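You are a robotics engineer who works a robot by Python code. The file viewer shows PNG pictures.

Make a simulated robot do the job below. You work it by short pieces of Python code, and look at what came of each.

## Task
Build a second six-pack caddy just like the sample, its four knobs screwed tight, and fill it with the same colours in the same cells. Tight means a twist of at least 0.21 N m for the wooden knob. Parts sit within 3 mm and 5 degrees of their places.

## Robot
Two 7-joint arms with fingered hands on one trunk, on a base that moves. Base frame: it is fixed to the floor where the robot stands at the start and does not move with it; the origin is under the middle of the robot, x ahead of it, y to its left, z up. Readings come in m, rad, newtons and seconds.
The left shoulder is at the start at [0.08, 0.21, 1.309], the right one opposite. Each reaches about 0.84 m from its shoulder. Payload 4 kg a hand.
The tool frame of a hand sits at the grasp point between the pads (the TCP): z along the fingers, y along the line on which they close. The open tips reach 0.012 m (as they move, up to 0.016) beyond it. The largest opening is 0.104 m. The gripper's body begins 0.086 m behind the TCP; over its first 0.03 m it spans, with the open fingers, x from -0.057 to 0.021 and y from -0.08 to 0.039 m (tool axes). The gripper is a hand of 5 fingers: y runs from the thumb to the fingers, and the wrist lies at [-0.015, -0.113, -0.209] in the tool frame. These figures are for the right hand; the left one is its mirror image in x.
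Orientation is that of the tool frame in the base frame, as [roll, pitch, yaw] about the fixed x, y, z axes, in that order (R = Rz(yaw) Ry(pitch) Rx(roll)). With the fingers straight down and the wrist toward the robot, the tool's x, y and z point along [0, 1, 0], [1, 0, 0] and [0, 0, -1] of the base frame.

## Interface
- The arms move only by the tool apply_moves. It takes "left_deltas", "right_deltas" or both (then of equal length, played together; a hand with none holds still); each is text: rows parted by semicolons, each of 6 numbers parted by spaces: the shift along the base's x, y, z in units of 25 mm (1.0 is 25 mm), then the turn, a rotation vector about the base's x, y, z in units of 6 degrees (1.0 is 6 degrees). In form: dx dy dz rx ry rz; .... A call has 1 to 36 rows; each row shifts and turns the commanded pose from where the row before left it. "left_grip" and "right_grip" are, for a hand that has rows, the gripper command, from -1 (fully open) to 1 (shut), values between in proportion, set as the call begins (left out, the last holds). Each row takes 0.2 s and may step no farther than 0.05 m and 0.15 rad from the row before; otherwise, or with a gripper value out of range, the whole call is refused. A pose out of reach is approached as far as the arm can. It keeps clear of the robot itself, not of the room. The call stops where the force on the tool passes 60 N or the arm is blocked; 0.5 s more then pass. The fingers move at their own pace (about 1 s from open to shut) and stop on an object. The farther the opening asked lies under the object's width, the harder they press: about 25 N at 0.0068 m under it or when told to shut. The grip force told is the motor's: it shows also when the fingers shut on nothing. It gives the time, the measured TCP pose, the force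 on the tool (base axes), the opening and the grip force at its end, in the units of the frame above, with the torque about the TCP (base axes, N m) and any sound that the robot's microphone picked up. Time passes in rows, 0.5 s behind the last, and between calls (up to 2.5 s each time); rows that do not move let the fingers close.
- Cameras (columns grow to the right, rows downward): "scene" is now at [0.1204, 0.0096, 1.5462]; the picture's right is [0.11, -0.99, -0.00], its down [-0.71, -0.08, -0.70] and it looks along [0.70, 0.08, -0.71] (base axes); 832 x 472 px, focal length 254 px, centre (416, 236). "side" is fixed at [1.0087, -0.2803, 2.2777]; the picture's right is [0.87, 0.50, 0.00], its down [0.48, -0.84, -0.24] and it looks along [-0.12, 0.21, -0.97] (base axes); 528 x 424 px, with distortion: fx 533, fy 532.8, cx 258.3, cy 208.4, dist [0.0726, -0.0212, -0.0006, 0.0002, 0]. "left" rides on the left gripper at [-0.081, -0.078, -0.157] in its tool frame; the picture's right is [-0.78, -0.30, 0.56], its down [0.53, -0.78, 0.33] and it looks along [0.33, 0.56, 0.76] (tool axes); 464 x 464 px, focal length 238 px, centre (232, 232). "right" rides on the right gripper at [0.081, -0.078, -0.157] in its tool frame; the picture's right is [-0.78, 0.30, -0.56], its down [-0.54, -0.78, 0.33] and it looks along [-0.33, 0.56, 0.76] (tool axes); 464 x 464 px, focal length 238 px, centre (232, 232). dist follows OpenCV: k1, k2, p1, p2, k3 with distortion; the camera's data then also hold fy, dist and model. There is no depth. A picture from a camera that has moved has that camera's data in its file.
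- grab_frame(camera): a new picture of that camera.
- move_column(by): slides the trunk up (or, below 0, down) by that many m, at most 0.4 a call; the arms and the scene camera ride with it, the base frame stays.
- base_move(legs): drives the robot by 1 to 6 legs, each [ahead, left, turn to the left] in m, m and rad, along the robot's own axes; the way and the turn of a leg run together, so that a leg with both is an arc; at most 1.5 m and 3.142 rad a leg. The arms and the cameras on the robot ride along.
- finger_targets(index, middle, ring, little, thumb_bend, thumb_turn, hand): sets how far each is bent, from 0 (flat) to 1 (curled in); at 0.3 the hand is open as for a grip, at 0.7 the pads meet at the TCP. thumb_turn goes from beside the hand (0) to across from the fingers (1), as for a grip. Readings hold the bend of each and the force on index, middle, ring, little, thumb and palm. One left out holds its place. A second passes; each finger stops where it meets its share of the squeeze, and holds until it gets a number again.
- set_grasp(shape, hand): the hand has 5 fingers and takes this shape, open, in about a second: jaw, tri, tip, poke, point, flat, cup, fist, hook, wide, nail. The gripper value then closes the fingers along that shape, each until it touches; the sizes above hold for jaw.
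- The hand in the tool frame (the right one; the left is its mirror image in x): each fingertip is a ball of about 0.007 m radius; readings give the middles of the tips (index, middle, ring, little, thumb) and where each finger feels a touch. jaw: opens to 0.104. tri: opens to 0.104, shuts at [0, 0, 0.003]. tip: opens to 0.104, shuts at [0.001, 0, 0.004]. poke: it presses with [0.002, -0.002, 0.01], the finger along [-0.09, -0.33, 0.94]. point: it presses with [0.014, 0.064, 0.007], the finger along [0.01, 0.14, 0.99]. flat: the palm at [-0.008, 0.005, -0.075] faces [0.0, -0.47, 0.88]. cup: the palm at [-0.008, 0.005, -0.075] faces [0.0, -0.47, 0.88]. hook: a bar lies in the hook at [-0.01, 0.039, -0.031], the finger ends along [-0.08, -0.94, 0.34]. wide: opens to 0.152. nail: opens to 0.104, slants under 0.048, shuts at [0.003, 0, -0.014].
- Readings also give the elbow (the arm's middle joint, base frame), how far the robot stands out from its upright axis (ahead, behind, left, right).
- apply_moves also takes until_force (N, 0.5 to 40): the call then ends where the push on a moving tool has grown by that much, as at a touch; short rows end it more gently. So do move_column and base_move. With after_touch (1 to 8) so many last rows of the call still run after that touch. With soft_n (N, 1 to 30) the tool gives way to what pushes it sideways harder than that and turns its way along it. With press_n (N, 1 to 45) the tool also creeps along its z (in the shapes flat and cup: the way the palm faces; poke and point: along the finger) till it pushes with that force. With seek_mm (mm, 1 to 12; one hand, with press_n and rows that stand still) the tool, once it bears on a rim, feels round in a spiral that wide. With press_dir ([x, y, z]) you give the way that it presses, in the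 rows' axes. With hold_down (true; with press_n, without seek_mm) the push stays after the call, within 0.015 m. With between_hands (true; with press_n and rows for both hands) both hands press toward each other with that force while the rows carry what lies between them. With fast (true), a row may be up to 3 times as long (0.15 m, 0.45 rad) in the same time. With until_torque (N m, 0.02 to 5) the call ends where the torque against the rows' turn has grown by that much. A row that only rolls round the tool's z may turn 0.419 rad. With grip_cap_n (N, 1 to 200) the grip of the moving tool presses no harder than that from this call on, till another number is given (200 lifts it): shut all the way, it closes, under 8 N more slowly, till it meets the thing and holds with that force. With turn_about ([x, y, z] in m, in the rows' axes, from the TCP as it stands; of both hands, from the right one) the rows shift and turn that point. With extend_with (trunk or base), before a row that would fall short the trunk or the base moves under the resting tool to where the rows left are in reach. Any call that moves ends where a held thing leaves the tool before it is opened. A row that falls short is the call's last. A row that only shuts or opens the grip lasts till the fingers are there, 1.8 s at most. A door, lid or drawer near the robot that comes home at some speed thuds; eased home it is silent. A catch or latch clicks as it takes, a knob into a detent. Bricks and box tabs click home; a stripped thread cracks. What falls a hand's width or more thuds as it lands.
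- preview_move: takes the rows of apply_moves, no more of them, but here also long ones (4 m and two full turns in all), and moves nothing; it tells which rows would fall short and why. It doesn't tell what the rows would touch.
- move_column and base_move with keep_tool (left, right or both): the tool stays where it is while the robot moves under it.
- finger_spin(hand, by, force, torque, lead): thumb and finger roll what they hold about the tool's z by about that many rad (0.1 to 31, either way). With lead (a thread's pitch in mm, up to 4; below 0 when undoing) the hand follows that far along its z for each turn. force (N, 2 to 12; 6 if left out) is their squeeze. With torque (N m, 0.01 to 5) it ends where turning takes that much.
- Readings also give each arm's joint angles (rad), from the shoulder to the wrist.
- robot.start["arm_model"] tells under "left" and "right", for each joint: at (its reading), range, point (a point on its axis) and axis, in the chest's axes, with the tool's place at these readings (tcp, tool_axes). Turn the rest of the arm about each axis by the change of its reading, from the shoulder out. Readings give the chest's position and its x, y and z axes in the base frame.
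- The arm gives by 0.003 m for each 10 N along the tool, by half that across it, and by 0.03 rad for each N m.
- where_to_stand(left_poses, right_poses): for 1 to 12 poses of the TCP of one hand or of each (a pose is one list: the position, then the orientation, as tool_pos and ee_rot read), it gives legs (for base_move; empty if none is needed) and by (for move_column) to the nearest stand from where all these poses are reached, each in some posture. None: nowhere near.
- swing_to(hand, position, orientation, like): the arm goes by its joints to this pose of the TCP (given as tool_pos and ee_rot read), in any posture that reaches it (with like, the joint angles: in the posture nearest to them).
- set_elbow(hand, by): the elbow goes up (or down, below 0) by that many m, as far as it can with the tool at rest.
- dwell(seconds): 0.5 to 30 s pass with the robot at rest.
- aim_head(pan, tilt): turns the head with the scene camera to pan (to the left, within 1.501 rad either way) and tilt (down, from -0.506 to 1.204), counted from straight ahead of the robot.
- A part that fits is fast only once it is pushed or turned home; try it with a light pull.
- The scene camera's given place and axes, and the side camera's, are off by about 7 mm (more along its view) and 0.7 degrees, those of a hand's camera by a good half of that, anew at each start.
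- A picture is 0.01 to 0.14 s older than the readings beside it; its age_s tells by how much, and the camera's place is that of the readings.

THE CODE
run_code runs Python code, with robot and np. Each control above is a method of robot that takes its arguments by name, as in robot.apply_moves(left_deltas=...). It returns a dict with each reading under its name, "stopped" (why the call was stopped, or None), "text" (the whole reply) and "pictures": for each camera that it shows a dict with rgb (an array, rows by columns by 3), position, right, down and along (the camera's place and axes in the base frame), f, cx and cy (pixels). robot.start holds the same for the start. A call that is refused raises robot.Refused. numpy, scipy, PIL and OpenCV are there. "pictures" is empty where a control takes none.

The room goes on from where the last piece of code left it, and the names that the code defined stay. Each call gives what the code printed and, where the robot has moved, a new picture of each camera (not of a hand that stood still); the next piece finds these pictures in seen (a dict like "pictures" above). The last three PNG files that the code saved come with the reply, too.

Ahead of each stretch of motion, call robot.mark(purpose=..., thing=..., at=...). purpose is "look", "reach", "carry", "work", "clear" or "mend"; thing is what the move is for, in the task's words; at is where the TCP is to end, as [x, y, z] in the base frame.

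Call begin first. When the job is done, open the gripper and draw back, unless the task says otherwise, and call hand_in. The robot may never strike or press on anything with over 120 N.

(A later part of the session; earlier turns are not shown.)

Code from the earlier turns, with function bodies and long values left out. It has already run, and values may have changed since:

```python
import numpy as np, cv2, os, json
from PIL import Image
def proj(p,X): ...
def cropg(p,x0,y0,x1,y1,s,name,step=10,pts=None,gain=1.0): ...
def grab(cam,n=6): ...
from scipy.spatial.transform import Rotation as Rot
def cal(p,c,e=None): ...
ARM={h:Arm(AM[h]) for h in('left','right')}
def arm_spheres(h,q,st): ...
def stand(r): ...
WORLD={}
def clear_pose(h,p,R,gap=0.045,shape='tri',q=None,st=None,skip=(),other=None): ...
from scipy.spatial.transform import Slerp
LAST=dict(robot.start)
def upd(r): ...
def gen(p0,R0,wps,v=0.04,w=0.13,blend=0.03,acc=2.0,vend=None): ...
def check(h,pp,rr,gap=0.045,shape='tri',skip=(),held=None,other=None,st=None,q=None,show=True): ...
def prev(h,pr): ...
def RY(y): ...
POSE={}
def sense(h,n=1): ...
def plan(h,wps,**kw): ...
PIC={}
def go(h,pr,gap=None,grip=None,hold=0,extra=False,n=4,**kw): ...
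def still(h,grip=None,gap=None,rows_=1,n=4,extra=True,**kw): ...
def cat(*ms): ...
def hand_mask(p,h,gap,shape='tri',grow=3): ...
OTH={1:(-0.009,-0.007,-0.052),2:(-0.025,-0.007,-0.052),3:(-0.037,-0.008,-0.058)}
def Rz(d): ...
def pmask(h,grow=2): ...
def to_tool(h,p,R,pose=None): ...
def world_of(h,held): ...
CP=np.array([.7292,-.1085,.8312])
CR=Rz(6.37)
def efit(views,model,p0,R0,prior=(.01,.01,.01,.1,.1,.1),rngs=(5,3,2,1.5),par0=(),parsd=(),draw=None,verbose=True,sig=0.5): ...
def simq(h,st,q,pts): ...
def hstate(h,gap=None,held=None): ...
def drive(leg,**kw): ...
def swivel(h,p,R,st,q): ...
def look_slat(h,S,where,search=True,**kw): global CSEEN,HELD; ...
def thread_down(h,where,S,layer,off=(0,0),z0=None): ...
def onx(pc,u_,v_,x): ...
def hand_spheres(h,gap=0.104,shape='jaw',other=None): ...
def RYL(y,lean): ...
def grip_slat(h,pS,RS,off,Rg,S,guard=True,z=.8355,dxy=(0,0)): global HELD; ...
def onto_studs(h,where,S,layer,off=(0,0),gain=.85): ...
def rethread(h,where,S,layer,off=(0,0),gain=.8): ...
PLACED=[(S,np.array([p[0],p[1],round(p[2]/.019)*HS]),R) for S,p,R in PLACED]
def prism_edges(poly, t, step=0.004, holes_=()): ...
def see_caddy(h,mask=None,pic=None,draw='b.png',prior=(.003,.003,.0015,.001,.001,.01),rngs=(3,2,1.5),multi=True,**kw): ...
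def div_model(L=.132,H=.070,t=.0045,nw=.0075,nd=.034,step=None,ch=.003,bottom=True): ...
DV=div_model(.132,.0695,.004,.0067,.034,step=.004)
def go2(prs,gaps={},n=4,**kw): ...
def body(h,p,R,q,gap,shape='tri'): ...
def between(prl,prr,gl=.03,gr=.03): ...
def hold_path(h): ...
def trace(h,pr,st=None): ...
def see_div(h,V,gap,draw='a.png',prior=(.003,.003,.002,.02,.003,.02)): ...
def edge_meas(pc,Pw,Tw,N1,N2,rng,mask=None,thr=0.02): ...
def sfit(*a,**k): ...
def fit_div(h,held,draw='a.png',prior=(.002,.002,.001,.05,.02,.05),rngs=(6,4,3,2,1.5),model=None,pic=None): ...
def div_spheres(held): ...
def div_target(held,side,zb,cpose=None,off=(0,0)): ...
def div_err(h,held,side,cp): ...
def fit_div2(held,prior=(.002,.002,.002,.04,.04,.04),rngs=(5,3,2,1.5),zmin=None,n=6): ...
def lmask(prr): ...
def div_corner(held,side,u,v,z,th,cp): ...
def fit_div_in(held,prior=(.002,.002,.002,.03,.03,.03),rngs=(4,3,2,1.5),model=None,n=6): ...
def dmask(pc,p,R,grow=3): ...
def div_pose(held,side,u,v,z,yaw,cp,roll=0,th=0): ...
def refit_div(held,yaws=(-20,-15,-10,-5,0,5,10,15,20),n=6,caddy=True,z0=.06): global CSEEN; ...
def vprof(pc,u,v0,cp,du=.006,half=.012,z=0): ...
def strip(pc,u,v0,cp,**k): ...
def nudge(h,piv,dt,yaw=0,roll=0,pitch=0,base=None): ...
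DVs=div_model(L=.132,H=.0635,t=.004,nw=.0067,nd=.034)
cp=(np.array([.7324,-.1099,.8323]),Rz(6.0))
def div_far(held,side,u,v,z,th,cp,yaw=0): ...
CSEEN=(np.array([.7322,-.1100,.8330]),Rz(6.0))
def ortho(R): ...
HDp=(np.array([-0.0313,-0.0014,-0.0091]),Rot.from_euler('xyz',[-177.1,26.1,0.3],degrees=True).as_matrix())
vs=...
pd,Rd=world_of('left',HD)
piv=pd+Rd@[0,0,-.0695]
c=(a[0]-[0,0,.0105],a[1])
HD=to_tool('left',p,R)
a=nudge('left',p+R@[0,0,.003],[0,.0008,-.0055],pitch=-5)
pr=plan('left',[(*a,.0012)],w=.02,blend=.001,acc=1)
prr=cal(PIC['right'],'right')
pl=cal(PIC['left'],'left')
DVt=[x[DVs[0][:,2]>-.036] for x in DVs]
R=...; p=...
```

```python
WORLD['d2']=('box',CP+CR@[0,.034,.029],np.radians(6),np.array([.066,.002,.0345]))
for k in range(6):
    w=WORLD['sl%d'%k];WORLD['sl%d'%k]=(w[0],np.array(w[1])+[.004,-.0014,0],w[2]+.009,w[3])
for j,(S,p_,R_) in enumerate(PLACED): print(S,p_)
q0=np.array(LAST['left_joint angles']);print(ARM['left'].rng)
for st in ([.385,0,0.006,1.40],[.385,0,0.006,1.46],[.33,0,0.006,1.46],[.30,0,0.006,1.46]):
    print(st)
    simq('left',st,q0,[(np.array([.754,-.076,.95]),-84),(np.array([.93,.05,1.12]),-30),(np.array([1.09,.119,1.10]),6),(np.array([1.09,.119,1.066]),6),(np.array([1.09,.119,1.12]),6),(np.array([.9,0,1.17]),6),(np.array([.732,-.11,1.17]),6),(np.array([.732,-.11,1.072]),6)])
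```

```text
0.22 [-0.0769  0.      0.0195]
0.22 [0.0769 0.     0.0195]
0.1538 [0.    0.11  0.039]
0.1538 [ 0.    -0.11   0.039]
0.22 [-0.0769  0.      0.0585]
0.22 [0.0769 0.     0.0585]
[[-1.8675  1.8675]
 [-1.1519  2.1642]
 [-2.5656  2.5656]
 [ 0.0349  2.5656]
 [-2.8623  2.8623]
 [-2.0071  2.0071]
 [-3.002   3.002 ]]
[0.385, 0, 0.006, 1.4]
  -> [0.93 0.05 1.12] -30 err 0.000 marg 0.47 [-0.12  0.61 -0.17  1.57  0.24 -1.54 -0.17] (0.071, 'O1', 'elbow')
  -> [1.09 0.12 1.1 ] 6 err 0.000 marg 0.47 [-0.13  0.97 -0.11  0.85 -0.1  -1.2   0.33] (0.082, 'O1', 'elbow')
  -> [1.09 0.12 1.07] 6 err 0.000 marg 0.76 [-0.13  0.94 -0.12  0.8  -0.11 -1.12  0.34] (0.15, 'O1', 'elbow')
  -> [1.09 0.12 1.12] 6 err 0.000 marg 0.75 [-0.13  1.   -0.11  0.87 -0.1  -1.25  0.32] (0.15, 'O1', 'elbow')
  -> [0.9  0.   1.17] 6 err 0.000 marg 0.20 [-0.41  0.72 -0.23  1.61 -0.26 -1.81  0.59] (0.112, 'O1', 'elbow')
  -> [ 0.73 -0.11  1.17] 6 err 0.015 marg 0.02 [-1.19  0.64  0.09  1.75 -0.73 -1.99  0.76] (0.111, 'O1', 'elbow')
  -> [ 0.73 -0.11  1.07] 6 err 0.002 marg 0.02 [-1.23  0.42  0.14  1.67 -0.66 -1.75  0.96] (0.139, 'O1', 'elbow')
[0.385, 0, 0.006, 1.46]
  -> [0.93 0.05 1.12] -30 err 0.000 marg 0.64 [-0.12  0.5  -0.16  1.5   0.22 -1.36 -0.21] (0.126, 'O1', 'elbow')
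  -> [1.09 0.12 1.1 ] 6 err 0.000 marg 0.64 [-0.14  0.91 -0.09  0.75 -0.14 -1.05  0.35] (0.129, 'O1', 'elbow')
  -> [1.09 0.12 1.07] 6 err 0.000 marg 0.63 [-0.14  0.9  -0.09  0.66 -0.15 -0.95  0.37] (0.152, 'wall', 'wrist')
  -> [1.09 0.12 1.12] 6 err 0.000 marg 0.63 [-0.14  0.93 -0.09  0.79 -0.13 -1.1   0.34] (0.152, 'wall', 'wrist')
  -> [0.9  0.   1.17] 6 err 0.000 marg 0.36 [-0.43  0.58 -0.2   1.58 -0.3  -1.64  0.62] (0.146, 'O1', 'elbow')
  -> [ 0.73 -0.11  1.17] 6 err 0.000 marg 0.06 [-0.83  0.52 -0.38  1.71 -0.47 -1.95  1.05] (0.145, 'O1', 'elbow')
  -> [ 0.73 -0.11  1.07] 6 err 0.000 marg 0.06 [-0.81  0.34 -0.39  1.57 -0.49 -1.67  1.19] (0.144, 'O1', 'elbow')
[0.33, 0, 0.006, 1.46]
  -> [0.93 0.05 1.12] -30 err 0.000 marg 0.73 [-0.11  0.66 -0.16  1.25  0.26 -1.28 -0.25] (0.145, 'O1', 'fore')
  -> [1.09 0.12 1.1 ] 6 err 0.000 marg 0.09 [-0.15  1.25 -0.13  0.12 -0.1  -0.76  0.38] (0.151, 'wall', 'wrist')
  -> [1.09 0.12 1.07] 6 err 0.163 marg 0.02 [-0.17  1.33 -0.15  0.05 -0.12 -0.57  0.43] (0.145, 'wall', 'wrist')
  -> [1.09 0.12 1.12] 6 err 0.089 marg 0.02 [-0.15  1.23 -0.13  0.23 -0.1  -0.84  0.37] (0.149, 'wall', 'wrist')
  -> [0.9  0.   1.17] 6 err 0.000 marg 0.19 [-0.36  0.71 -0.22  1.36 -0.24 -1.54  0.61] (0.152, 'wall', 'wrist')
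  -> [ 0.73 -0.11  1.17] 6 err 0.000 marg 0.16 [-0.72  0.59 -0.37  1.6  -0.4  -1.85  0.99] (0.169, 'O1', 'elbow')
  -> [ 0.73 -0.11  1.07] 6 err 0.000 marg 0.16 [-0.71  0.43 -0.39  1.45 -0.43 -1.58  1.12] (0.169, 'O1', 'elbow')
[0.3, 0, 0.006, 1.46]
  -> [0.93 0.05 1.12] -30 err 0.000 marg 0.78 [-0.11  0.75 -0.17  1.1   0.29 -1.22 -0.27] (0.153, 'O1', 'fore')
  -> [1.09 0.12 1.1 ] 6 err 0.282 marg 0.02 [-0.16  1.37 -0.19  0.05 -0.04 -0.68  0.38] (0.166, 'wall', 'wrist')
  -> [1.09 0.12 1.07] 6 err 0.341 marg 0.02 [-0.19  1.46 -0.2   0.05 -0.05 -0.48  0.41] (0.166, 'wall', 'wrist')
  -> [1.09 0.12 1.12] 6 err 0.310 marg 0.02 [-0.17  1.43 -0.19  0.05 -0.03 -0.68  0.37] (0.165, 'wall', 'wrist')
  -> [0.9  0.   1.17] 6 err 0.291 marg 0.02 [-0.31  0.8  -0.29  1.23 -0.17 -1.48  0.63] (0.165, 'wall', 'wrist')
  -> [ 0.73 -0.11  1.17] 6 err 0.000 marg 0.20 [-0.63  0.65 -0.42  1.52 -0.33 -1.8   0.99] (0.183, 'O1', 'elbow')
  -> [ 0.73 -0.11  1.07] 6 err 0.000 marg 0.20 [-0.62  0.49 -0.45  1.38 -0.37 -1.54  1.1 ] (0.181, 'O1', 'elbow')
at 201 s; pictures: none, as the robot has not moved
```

```python
p,R=POSE['left']
print(clear_pose('left',p,R,.024,'tri',other=OTH,skip=('d2',))[:3])
robot.mark(purpose='clear',thing='second divider',at=[p[0],p[1],p[2]+.062])
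r=still('left',gap=.024,extra=False)
r=upd(robot.move_column(by=.062));POSE.clear();print(r['stopped'],r['chest position'],r['trunk travel left (down, up)'])
PIC['left']=sense('left',6);PIC['right']=sense('right',6);print(POSE['left'][0],POSE['right'][0])
S_=grab('scene',8);cropg(S_,360,210,460,320,8,'a.png',10,gain=1.2)
Image.fromarray(cv2.resize(PIC['right']['rgb'],None,fx=2,fy=2,interpolation=cv2.INTER_CUBIC)).save('b.png')
```

```text
[(0.012, 'd1', 'f1'), (0.015, 'sl5', 'f1'), (0.024, 'Pfl', 'palm')]
t 202.8 stop None left [ 0.7537 -0.0765  0.8781] yaw -83.90 z [-0.3528 -0.0898 -0.9314] F [0.4, -0.5, 7.6] T [0.0, -0.26, 0.03] gap 0.025 gf 0.1
  cam-pose [ 0.7543 -0.0778  0.8783] yaw -83.89
None [0.3862, 0.0015, 1.4603] [-0.836, 0.004]
[ 0.7531 -0.0772  0.9363] [ 0.8245 -0.2977  0.9989]
at 204 s; pictures: scene, right, left, side, a.png, b.png
```

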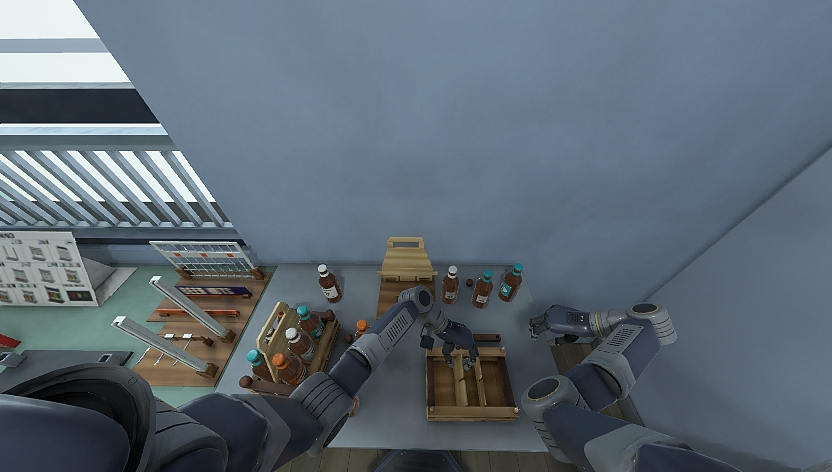

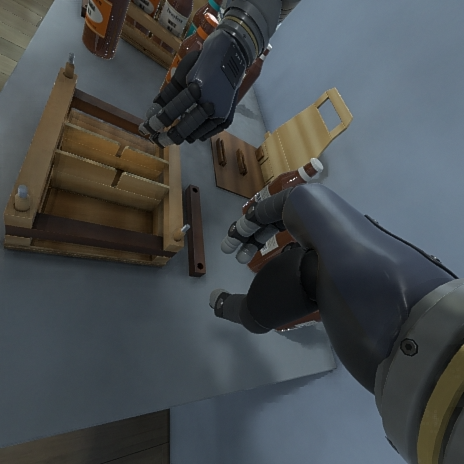

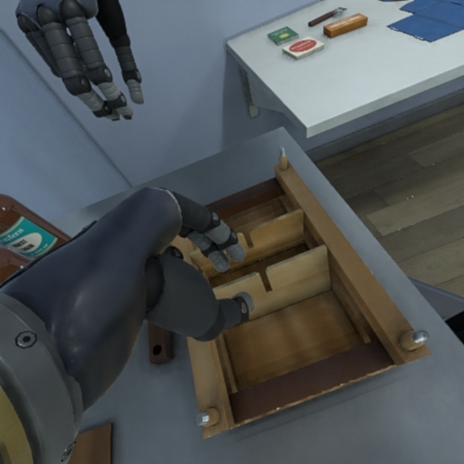

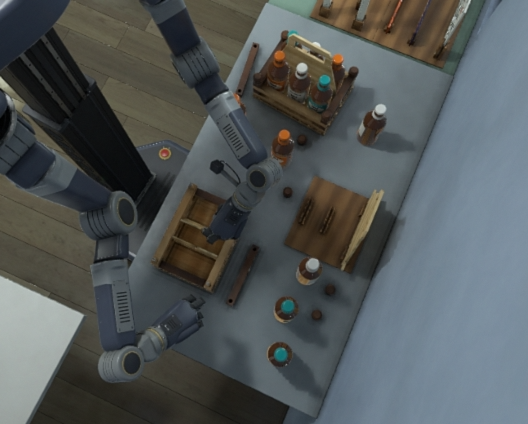

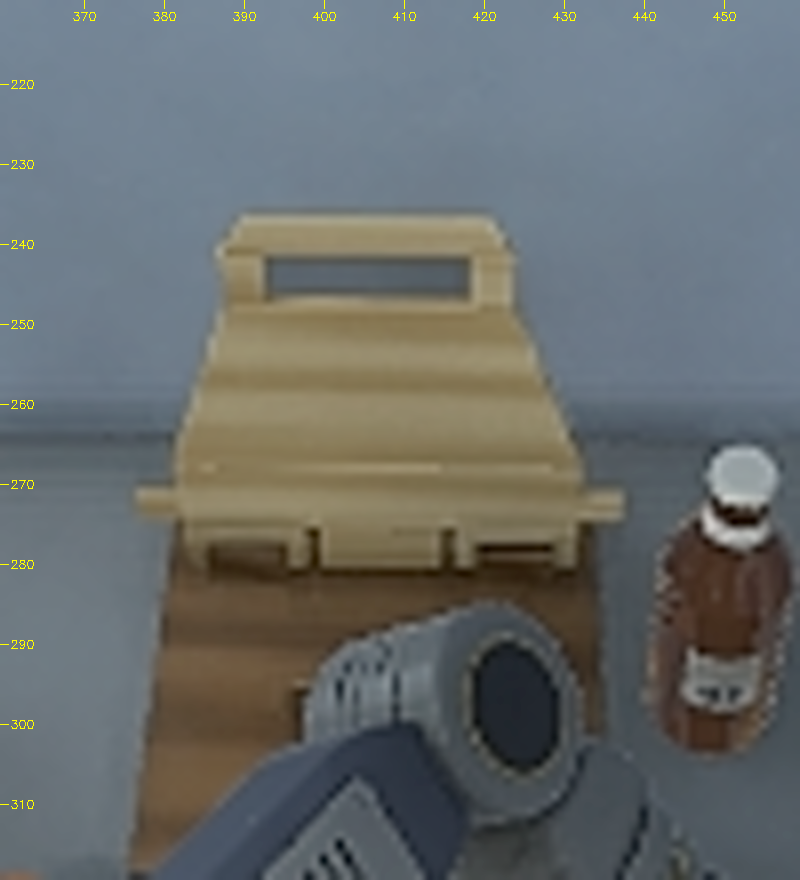

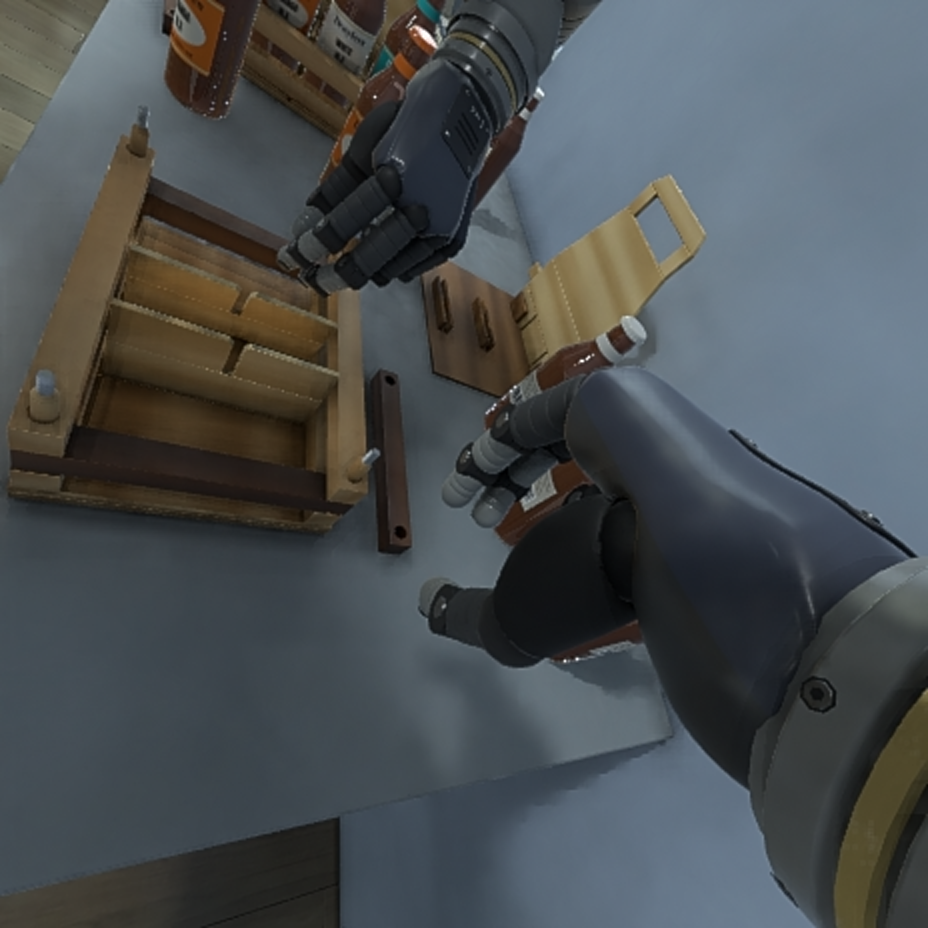

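```python
def planeview(pc,p,R,xr,zr,res=.0005,gain=1.3,y=0):
    U,V=np.meshgrid(np.arange(xr[0],xr[1],res),np.arange(zr[1],zr[0],-res));P_=np.stack([U.ravel(),np.full(U.size,y),V.ravel()],1)@R.T+p;uv=proj(pc,P_).astype(np.float32)
    im=cv2.remap(pc['rgb'],uv[:,0].reshape(U.shape),uv[:,1].reshape(U.shape),cv2.INTER_CUBIC);im=np.ascontiguousarray((255*(im/255.)**(1/gain)).astype(np.uint8))
    for u in np.arange(np.ceil(xr[0]*100)*10,xr[1]*1e3,10):
        X_=int((u/1e3-xr[0])/res);cv2.line(im,(X_,0),(X_,8),(255,255,0),1)
        if u%20==0: cv2.putText(im,'%d'%u,(X_-12,22),0,.35,(255,255,0),1)
    for v in np.arange(np.ceil(zr[0]*100)*10,zr[1]*1e3,10):
        Y=int((zr[1]-v/1e3)/res);cv2.line(im,(0,Y),(6,Y),(255,255,0),1);cv2.putText(im,'%d'%v,(8,Y+4),0,.35,(255,255,0),1)
    return im
PNp=np.array([1.09,.119,.826]);PNR=Rz(-84.4)
Sc=cal(S_,'scene');prr=cal(PIC['right'],'right')
Image.fromarray(np.hstack([planeview(pc,PNp,PNR,(-.135,.135),(-.02,.27),y=-.003,res=.00045) for pc in(Sc,prr)])).save('a.png')
CS2=see_caddy('right',z0=.06,mask=lmask(prr),draw='b.png')
```

```text
[(213, [0.3, -0.1, 0.4]), (213, [0.3, -0.2, 0.5]), (213, [0.3, -0.1, 0.4]), (213, [0.3, -0.1, 0.4]), (213, [0.3, -0.1, 0.4])]
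caddy [ 0.7325 -0.11    0.8328] [-0.0231  0.0381  6.0145] score 213
at 204 s; pictures: a.png, b.png
```

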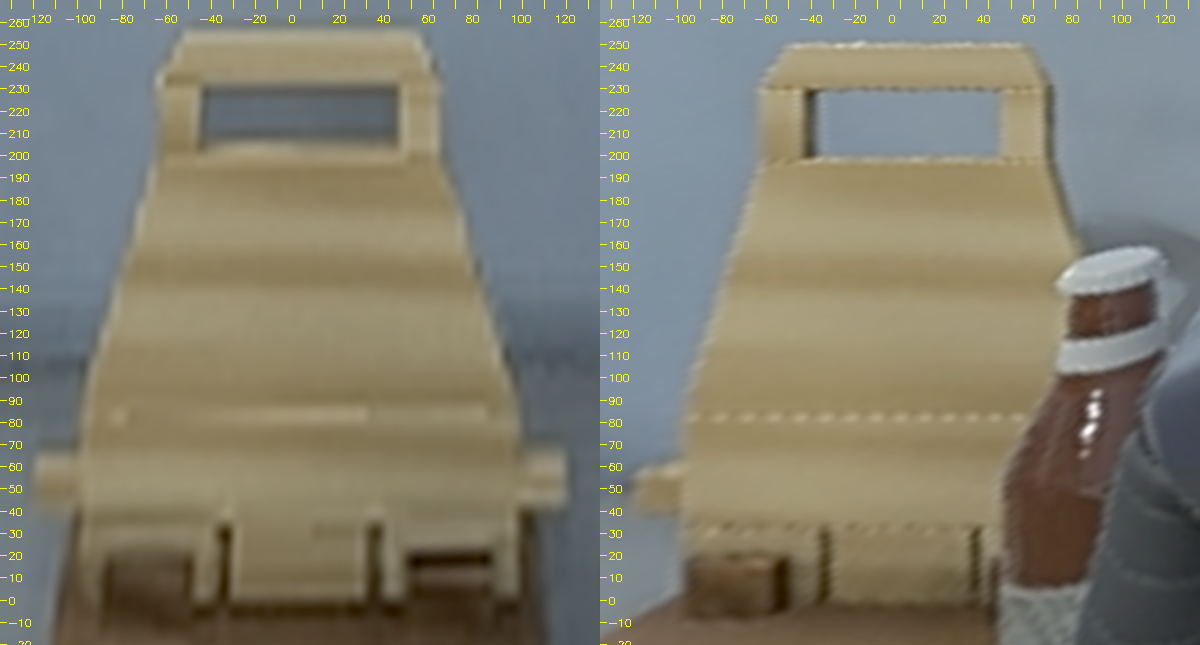

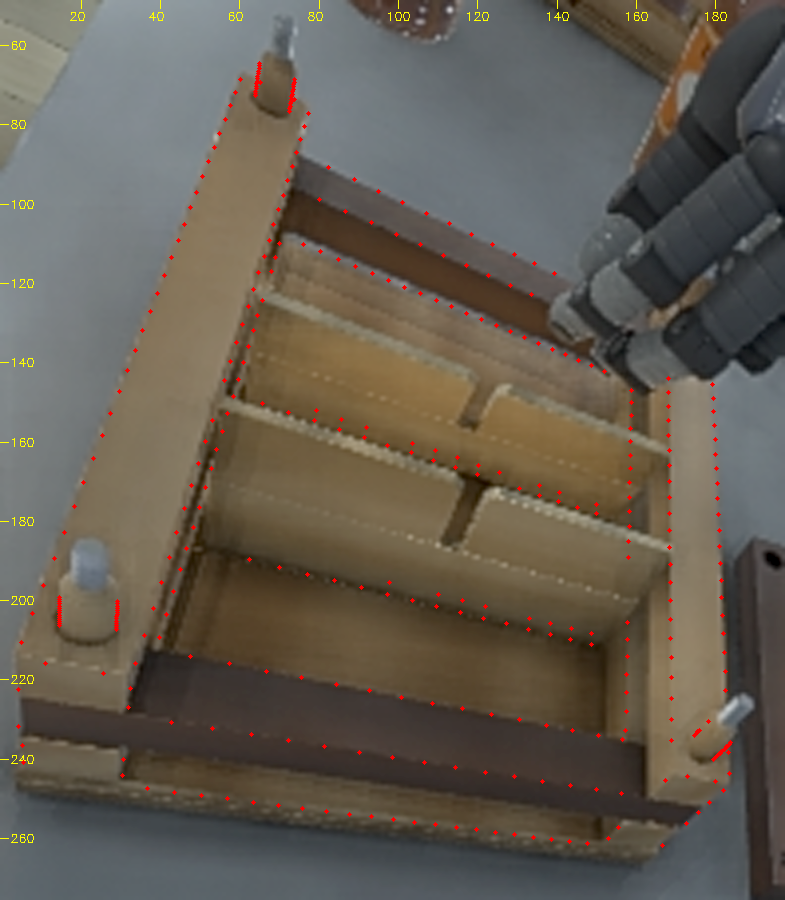

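```python
def pan_poly(wb=.0985,H=.249,wt=.062,z1=.083,z2=.198,z3=.231,e0=.040,e1=.058,we=.1195,sw=.005,sd=.031,wtt=.052):
    r_=[(.034-sw/2,0),(.034-sw/2,sd),(.034+sw/2,sd),(.034+sw/2,0),(wb,0),(wb,e0),(we,e0),(we,e1),(wb,e1),(wb,z1),(wt,z2),(wt,z3),(wtt,H)]
    return r_+[(-x,z) for x,z in r_[::-1]]
```

```text
at 204 s; pictures: none, as the robot has not moved
```

```python
def pan_model(wb=.0985,H=.249,wt=.062,t=.006,we=.1195,step=.004,bottom=True,**k):
    poly=pan_poly(wb=wb,H=H,wt=wt,we=we,z3=H-.018,z2=H-.051,**k);hole=[(-.0445,H-.051),(-.0445,H-.018),(.0445,H-.018),(.0445,H-.051)]
    n0=pan_poly()
    ms=[]
    for pl_,ref in((poly,n0),(hole,[(-.0445,.198),(-.0445,.231),(.0445,.231),(.0445,.198)])):
        n=len(pl_)
        for i in range(n):
            a,b=np.array(pl_[i],float),np.array(pl_[(i+1)%n],float);d=b-a;nn=np.array([d[1],0,-d[0]])/np.linalg.norm(d)
            m=max(2,int(round(np.linalg.norm(np.array(ref[(i+1)%n])-np.array(ref[i]))/step)));tt=(np.arange(m)+.5)/m
            for s in(-1,1): ms.append([np.stack([a[0]+tt*d[0],np.full(m,s*t/2),a[1]+tt*d[1]],1),np.tile(np.array([d[0],0,d[1]])/np.linalg.norm(d),(m,1)),np.tile([0,s*1.,0],(m,1)),np.tile(nn,(m,1))])
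    return cat(*ms)
PM=pan_model();up=PM[0][:,2]>.035
def pm_up(wb,H,wt,t,we): return [x[up] for x in pan_model(wb,H,wt,t,we)]
mr=pmask('right').copy();mm=np.zeros((464,464),np.uint8);cv2.fillPoly(mm,[np.array([[238,215],[255,185],[285,168],[310,153],[328,165],[300,200],[260,225]])],1);mr|=mm>0
p,R,par=sfit([(Sc,None),(prr,mr)],pm_up,PNp,PNR,prior=(.004,.004,.002,.03,.003,.02),rngs=(3,2,1.5),par0=(.0985,.249,.062,.006,.1195),parsd=(.002,.003,.002,.001,.002),draw=['a.png','b.png'])
print(p,Rot.from_matrix(R).as_euler('xyz',True),par,'top',p+R@[0,0,par[1]])
```

```text
fit n 390 med 0.13 d [-0.0011  0.001  -0.0008 -0.0018 -0.0002  0.0034  0.0983  0.2495  0.0635  0.0059  0.1197] sd [0.0004 0.0008 0.0008 0.0039 0.002  0.0034 0.0004 0.0008 0.0003 0.0004 0.0008]
[1.0909 0.1201 0.8252] [ -0.106   -0.0119 -84.2058] [0.0983 0.2495 0.0635 0.0059 0.1197] top [1.0914 0.1202 1.0747]
at 204 s; pictures: a.png, b.png
```

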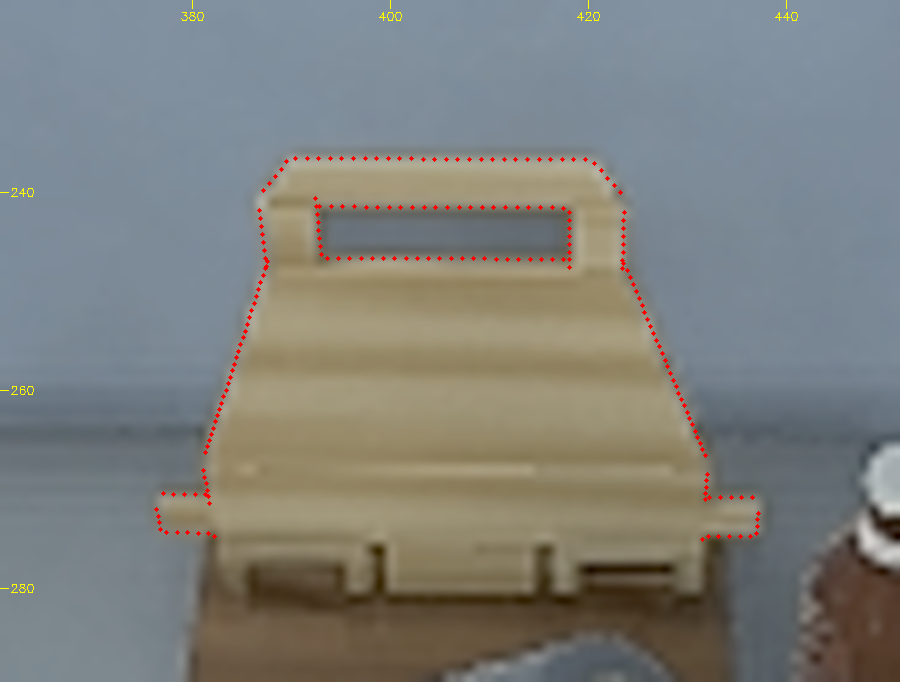

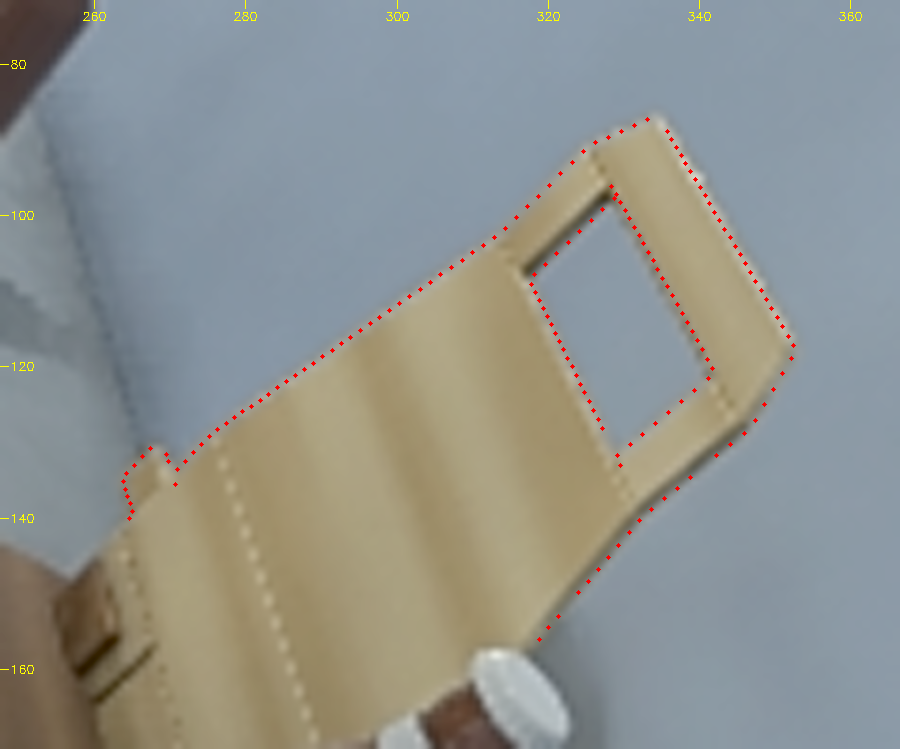

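```python
PAN=dict(wb=.0983,H=.2495,wt=.0635,t=.006,we=.1197);PM=pan_model(**PAN);PN=(np.array([1.0912,.1201,.8252]),Rz(-84.2))
WORLD['panel']=('box',np.array([1.0912,.1201,.95]),np.radians(5.8),np.array([.003,.0635,.1247]))
p,R=POSE['left'];sl_=Slerp([0,1],Rot.from_matrix([R,RY(5.8)]))
wps=[(p+[0.008,0.006,.04],sl_(.03).as_matrix()),([.88,.02,1.085],sl_(.45).as_matrix()),([1.05,.112,1.125],sl_(.97).as_matrix()),([1.0912,.1201,1.118],RY(5.8),.025),([1.0912,.1201,1.09],RY(5.8),.02)]
pr=plan('left',wps,v=.04,w=.12,blend=.025)
cl,_=check('left',*pr,gap=.03,other=OTH);between(pr,hold_path('right'),.03,.03);prev('left',pr)
if cl>.008:
    robot.mark(purpose='reach',thing='handle panel',at=[1.0912,.1201,1.066])
    r=go('left',pr,gap=.03,extra=True)
    pl=cal(PIC['left'],'left');PIC['right']=sense('right',6);prr=cal(PIC['right'],'right')
    PMu=[x[PM[0][:,2]>.035] for x in PM]
    p,R,_=sfit([(pl,hand_mask(PIC['left'],'left',.03))],PMu,*PN,prior=(.003,.003,.002,.01,.003,.01),rngs=(5,3,2,1.5),draw=['a.png']);print(p,Rot.from_matrix(R).as_euler('xyz',True),'top',p+R@[0,0,.2495])
```

```text
rows 19 ikerr 0.000 marg 0.59 q_end [-0.12  0.91 -0.15  0.72 -0.1  -1.02  0.37] [(0.015, 'panel', 'f0', 19), (0.028, 'wall', 'f1', 18), (0.046, 'd2', 'f1', 1), (0.054, 'sl5', 'f1', 1)]
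between arms 0.140
every row is in reach
t 208.4 stop None left [1.0923 0.1216 1.0926] yaw 5.80 z [ 0.0004  0.002  -1.    ] F [-0.1, 0.4, 0.1] T [0.03, 0.0, 0.01] gap 0.0291 gf 0.1
  q [-0.122, 0.904, -0.136, 0.749, -0.11, -1.033, 0.363] elbow [0.6849, 0.1864, 1.2591] chest [0.386, 0.0012, 1.461] ff [0.1, 0.1, 0.0, 0.1, 0.0, 0.1] tips [[-0.0092, 0.0226, 0.0045], [0.0093, 0.0225, 0.0043], [0.0256, -0.0067, -0.0548], [0.0364, -0.0088, -0.0621], [-0.0003, -0.0234, 0.0028]]
  cam-pose [1.093  0.12   1.0911] yaw 5.86 err mm [ 1.8 -0.1  1.1] rot [ 0.0024 -0.0002  0.001 ]
fit n 146 med 0.14 d [ 0.0014 -0.0006  0.002   0.0035  0.0002 -0.0038] sd [0.0003 0.0002 0.0009 0.0017 0.0017 0.0016]
[1.0907 0.1186 0.8272] [  0.2019   0.0115 -84.4151] top [1.0898 0.1185 1.0767]
at 208 s; pictures: scene, left, side, a.png
```

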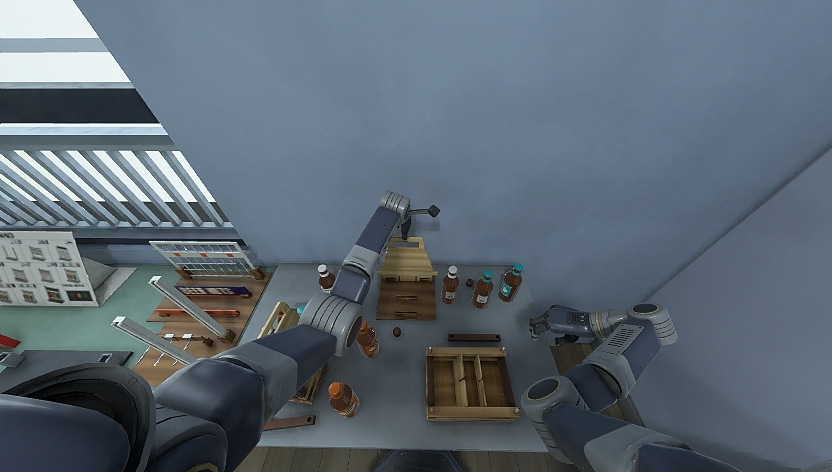

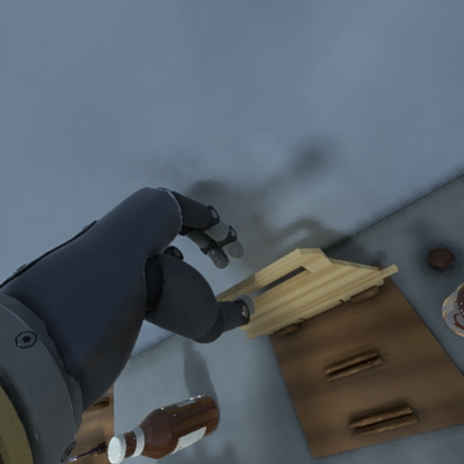

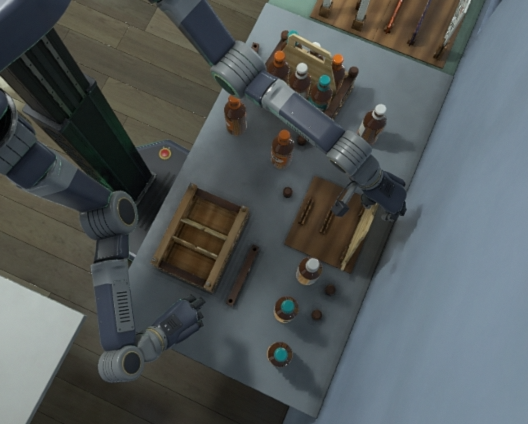

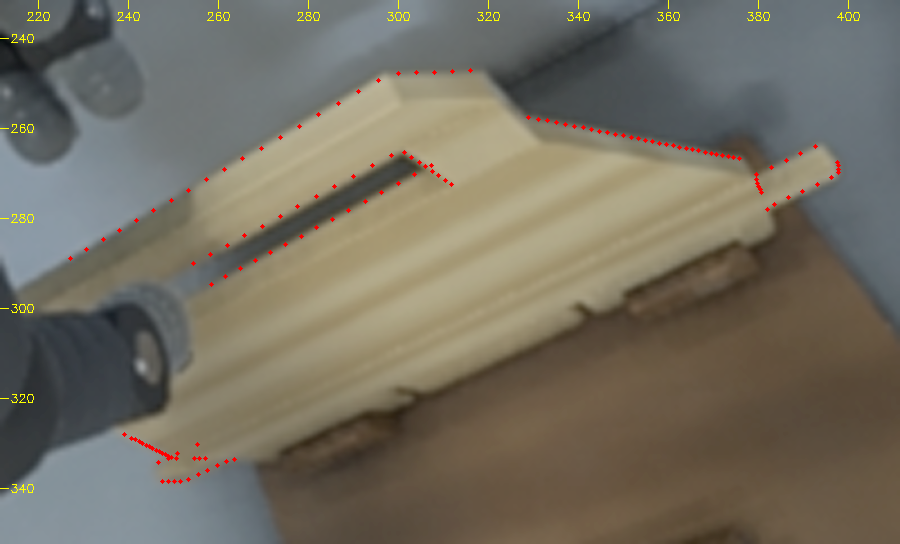

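```python
PN=(np.array([1.0908,.1192,.826]),Rz(-84.3))
robot.mark(purpose='reach',thing='handle panel',at=[1.0915,.1192,1.066])
pr=plan('left',[([1.0915,.1192,1.0655],RY(5.7))],v=.01,acc=1.5)
r=go('left',pr)
h0=to_tool('left',*PN);print(h0[0],h0[0]+h0[1]@[0,0,.2495],Rot.from_matrix(h0[1]).as_euler('xyz',True))
r=still('left',grip=1,grip_cap_n=14)
print(LAST['left_touch'])
PIC['right']=sense('right',6);cropg(PIC['right'],290,50,390,150,8,'b.png',10,gain=1.2)
cropg(PIC['left'],200,200,420,350,4,'a.png',20,gain=1.3)
```

```text
t 210.4 stop None left [1.0901 0.1229 1.0654] yaw 5.80 z [ 0.0004  0.002  -1.    ] F [-0.7, -0.2, -0.4] T [0.0, -0.01, 0.0] gap 0.0291 gf 0.1
  cam-pose [1.0906 0.1212 1.0648] yaw 5.77 err mm [-0.9  2.  -0.7] rot [ 0.0021 -0.0016  0.0011]
[-0.0025 -0.0004  0.2388] [-0.002   0.     -0.0107] [ 179.8965    0.1112 -179.9343]
t 212.3 stop None left [1.0902 0.1228 1.065 ] yaw 5.80 z [ 0.0004  0.002  -1.    ] F [-0.7, 0.3, -1.2] T [-0.04, -0.05, 0.0] gap 0.003 gf 14.5
  q [-0.122, 0.873, -0.14, 0.712, -0.119, -0.967, 0.379] elbow [0.6763, 0.1902, 1.2554] chest [0.3863, 0.0012, 1.461] ff [5.3, 6.8, 0.1, 0.1, 11.9, 0.0] tips [[-0.0084, 0.0061, 0.0035], [0.0101, 0.0062, 0.0035], [0.0249, -0.007, -0.0601], [0.0356, -0.0062, -0.0662], [0.0, -0.0105, 0.0017]]
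  cam-pose [1.0908 0.121  1.0644] yaw 5.73
[[-0.0078, 0.0008, 0.0035], [0.009, 0.001, 0.0042], None, None, [-0.0003, -0.0054, 0.0037]]
at 212 s; pictures: scene, left, side, b.png, a.png
```

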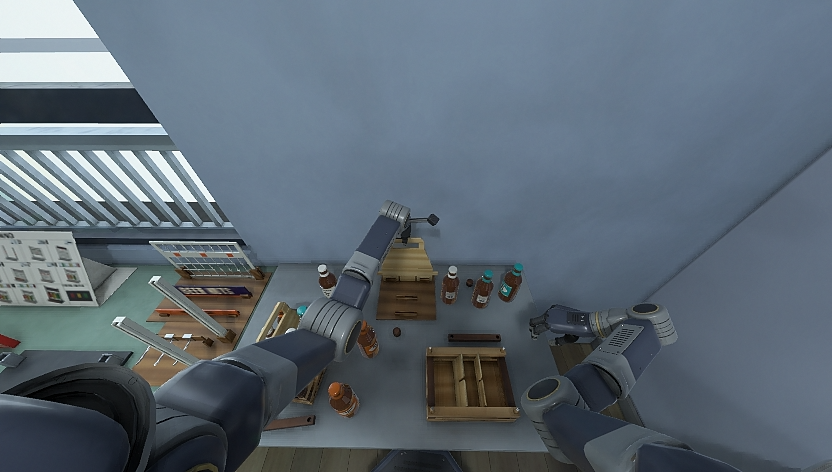

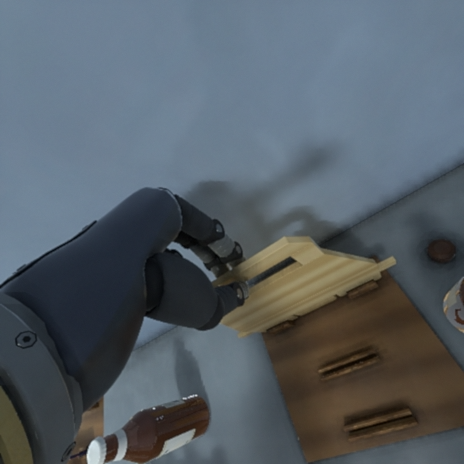

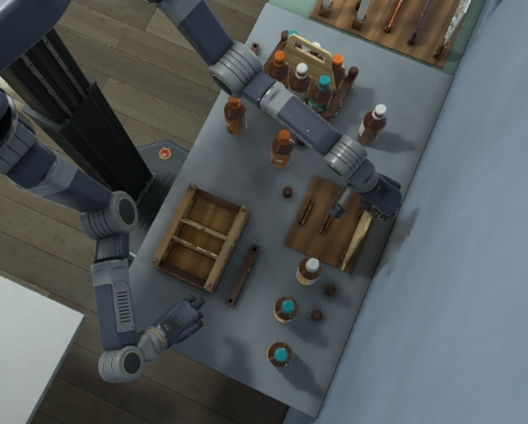

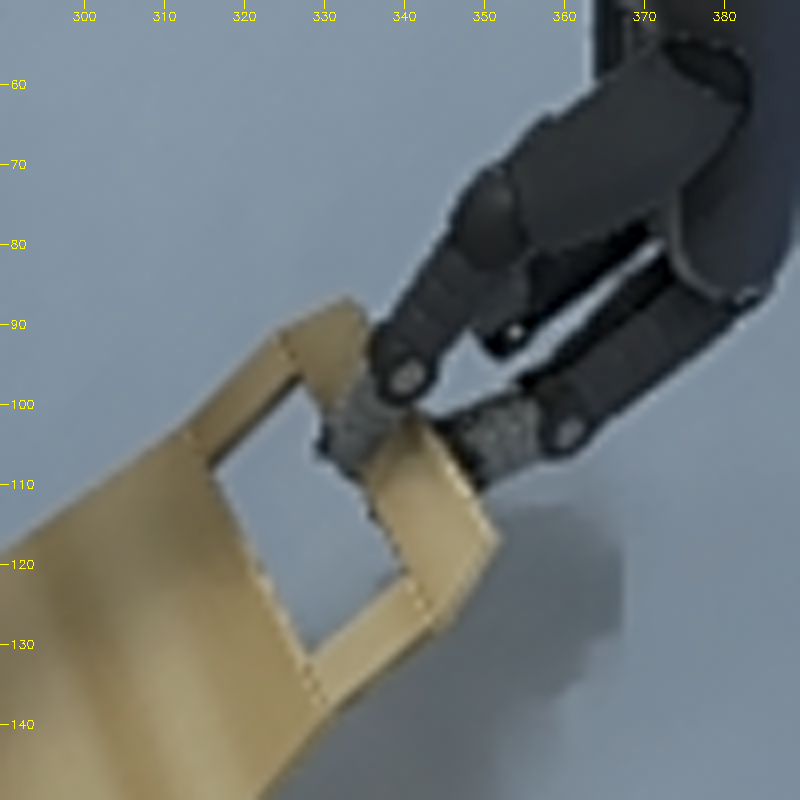

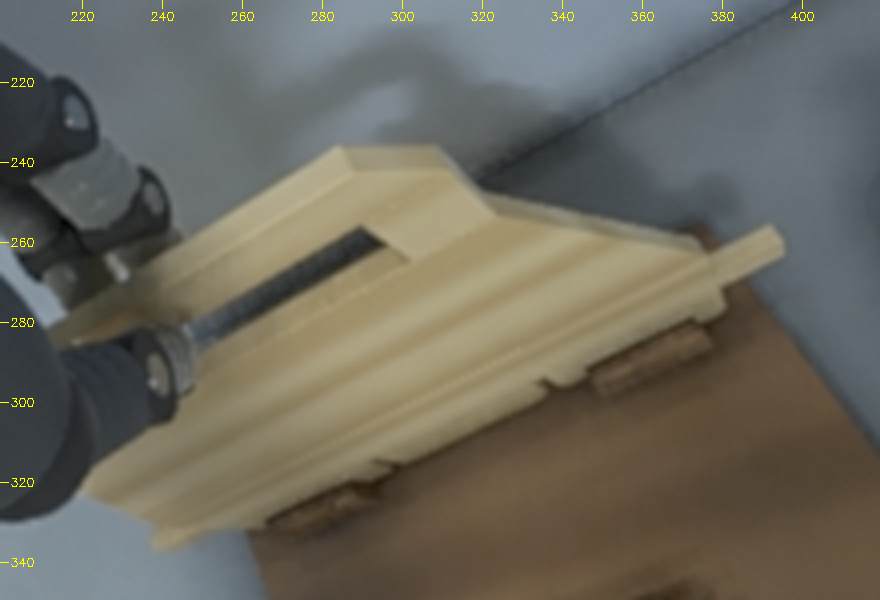

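```python
HP_=(np.array([-0.0025,-0.002,0.2388]),h0[1])
def pan_spheres(held):
    pts=[[x,0,z] for z,w in((.005,.094),(.025,.094),(.049,.113),(.08,.094),(.12,.082),(.16,.07),(.2,.058),(.235,.055)) for x in np.linspace(-w,w,17)];pts=np.array(pts)
    return pts@held[1].T+held[0],np.full(len(pts),.007)
for k in('panel','panel2','panel3'): WORLD.pop(k,None)
WORLD['rack']=('box',np.array([1.01,.111,.835]),np.radians(5.7),np.array([.09,.09,.013]))
p,R=POSE['left']
wps=[(p+[0,0,.035],R,.012),(p+[-.03,-.003,.07],R),([.975,.10,1.155],R),([.925,.03,1.17],R)]
pr=plan('left',wps,v=.03,w=.1,blend=.025,acc=3)
cl,_=check('left',*pr,gap=.006,held=pan_spheres(HP_),other=OTH,skip=('rack',));prev('left',pr)
pr2=gen(pr[0][-1],R,[([.86,-.07,1.175],R),([.79,-.104,1.172],R),([.7325,-.11,1.152],R)],v=.03);check('left',*pr2,gap=.006,held=pan_spheres(HP_),other=OTH)
if cl>.012:
    robot.mark(purpose='carry',thing='handle panel',at=[.7325,-.11,1.071])
    r=go('left',pr,extra=True)
    def fit_pan(held,model=None,prior=(.004,.004,.002,.04,.04,.05),rngs=(8,5,3,2,1.5),right=True,scene=True,n=6,sil=True,mr_=None):
        PIC['left']=sense('left',n);views=[(cal(PIC['left'],'left'),pmask('left',3))];dr=['a.png']
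        if right: PIC['right']=sense('right',n);q=cal(PIC['right'],'right');views.append((q,lmask(q) if mr_ is None else lmask(q)|mr_));dr.append('b.png')
        if scene:
            q=cal(grab('scene',8),'scene');views.append((q,armmask(q,'left')));dr.append('c.png')
        m=model or PM;top=np.array([0,0,.235]);m=[m[0]-top]+list(m[1:]);p,R=world_of('left',held)
        p,R,_=(sfit if sil else efit)(views,m,p+R@top,R,prior=prior,rngs=rngs,draw=dr)
        hd=to_tool('left',p-R@top,R);print('held top',hd[0]+hd[1]@[0,0,.2495],'bottom',hd[0],Rot.from_matrix(hd[1]@Rot.from_euler('y',180,degrees=True).as_matrix()).as_euler('xyz',True));return hd
    def armmask(pc,h,gap=.006):
        c,rr,nm=hand_spheres(h,gap,LAST[h+'_shape'],OTH);c=c@POSE[h][1].T+POSE[h][0];c2,r2,_=arm_spheres(h,np.array(LAST[h+'_joint angles']),stand(LAST));m=np.zeros(pc['rgb'].shape[:2],np.uint8)
        for q,r_ in zip(np.vstack([c,c2]),np.concatenate([rr,r2])):
            d=(q-pc['position'])@pc['along']
            if d>.05: uv=proj(pc,q[None])[0];cv2.circle(m,(int(uv[0]),int(uv[1])),int(pc['f']*(r_+.002)/d*1.15)+1,1,-1)
        return m>0
    HP_=fit_pan(HP_,right=False)
```

```text
rows 14 ikerr 0.000 marg 0.41 q_end [-0.32  0.6  -0.23  1.55 -0.24 -1.6   0.56] [(0.011, 'W1', 'held', 8), (0.033, 'wall', 'f1', 1), (0.093, 'T1', 'held', 13), (0.1, 'O2', 'held', 13)]
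every row is in reach
rows 11 ikerr 0.000 marg 0.10 q_end [-0.8   0.48 -0.42  1.69 -0.45 -1.9   1.09] [(0.011, 'Pfl', 'held', 7), (0.015, 'd1', 'held', 11), (0.015, 'd2', 'held', 11), (0.019, 'Pfr', 'held', 7)]
at 212 s; pictures: scene, side
```

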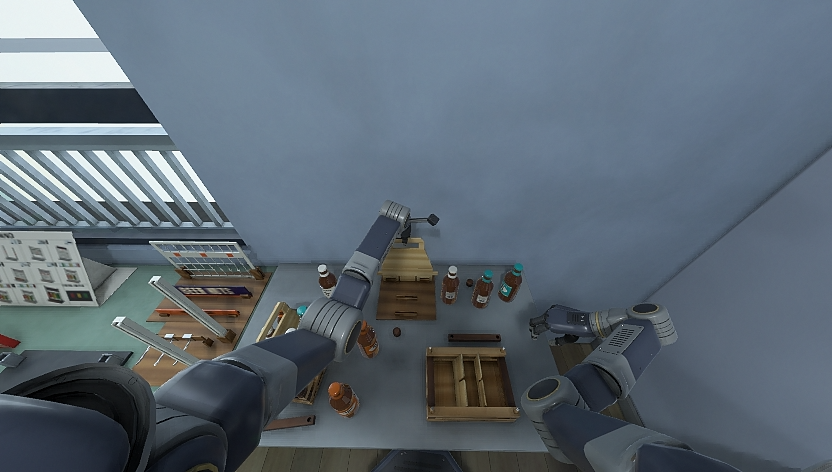

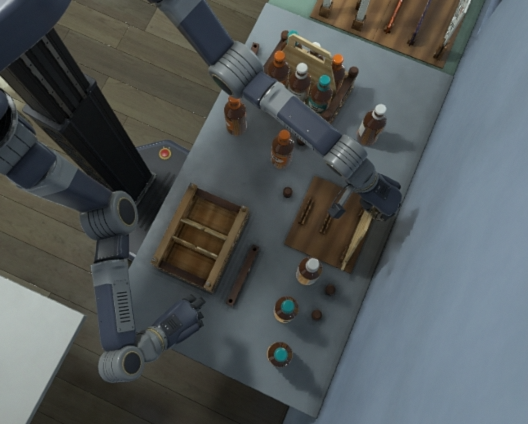

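```python
def armmask(pc,h,gap=.006):
    c,rr,nm=hand_spheres(h,gap,LAST[h+'_shape'],OTH);c=c@POSE[h][1].T+POSE[h][0];c2,r2,_=arm_spheres(h,np.array(LAST[h+'_joint angles']),stand(LAST));m=np.zeros(pc['rgb'].shape[:2],np.uint8)
    for q,r_ in zip(np.vstack([c,c2]),np.concatenate([rr,r2])):
        d=(q-pc['position'])@pc['along']
        if d>.05: uv=proj(pc,q[None])[0];cv2.circle(m,(int(uv[0]),int(uv[1])),int(pc['f']*(r_+.002)/d*1.15)+1,1,-1)
    return m>0
def fit_pan(held,model=None,prior=(.004,.004,.002,.04,.04,.05),rngs=(8,5,3,2,1.5),right=True,scene=True,n=6,sil=True,mr_=None,new=True):
    if new or 'left' not in POSE: PIC['left']=sense('left',n)
    views=[(cal(PIC['left'],'left'),pmask('left',3))];dr=['a.png']
    if right:
        if new: PIC['right']=sense('right',n)
        q=cal(PIC['right'],'right');views.append((q,lmask(q) if mr_ is None else lmask(q)|mr_));dr.append('b.png')
    if scene:
        if new or 'scene' not in PIC: PIC['scene']=grab('scene',8)
        q=cal(PIC['scene'],'scene');views.append((q,armmask(q,'left')));dr.append('c.png')
    m=model or PM;top=np.array([0,0,.235]);m=[m[0]-top]+list(m[1:]);p,R=world_of('left',held)
    p,R,_=(sfit if sil else efit)(views,m,p+R@top,R,prior=prior,rngs=rngs,draw=dr)
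    hd=to_tool('left',p-R@top,R);print('held top',hd[0]+hd[1]@[0,0,.2495],'bottom',hd[0],Rot.from_matrix(hd[1]@Rot.from_euler('y',180,degrees=True).as_matrix()).as_euler('xyz',True));return hd
p,R=POSE['left']
wps=[(p+[0,0,.035],R,.012),(p+[-.025,.012,.07],R),([.975,.13,1.155],R),([.925,.04,1.172],R)]
pr=plan('left',wps,v=.03,w=.1,blend=.025,acc=3)
cl,_=check('left',*pr,gap=.006,held=pan_spheres(HP_),other=OTH,skip=('rack',))
if cl>.02:
    robot.mark(purpose='carry',thing='handle panel',at=[.7325,-.11,1.071])
    r=go('left',pr,extra=True)
    HP_=fit_pan(HP_,right=True)
```

```text
rows 14 ikerr 0.000 marg 0.40 q_end [-0.29  0.59 -0.23  1.57 -0.23 -1.61  0.54] [(0.033, 'W1', 'held', 7), (0.033, 'wall', 'f1', 1), (0.095, 'O2', 'held', 13), (0.1, 'T1', 'held', 14)]
t 215.6 stop None left [0.9237 0.039  1.1719] yaw 5.91 z [ 0.0003  0.003  -1.    ] F [-0.1, 0.6, -2.0] T [0.0, -0.02, 0.01] gap 0.0027 gf 14.1
  q [-0.3, 0.583, -0.222, 1.593, -0.237, -1.618, 0.538] elbow [0.6066, 0.172, 1.199] chest [0.3857, 0.0008, 1.461] ff [5.2, 6.2, 0.0, 0.1, 11.4, 0.0] tips [[-0.008, 0.0058, 0.0045], [0.0095, 0.0049, 0.0038], [0.0249, -0.0044, -0.065], [0.0368, -0.005, -0.0702], [0.0, -0.0105, 0.0017]]
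  cam-pose [0.9251 0.0398 1.1726] yaw 5.87 err mm [ 0.1 -0.2  0.6] rot [-0.002  -0.0006  0.0024]
fit n 554 med 0.25 d [-0.0006 -0.001  -0.0001 -0.0339  0.0135  0.0453] sd [0.0001 0.0001 0.0002 0.0007 0.0009 0.0009]
held top [-0.0016 -0.002  -0.0106] bottom [ 0.0011 -0.011   0.2387] [ 2.0353  0.7107 -2.5161]
at 216 s; pictures: scene, left, side, a.png, b.png, c.png
```

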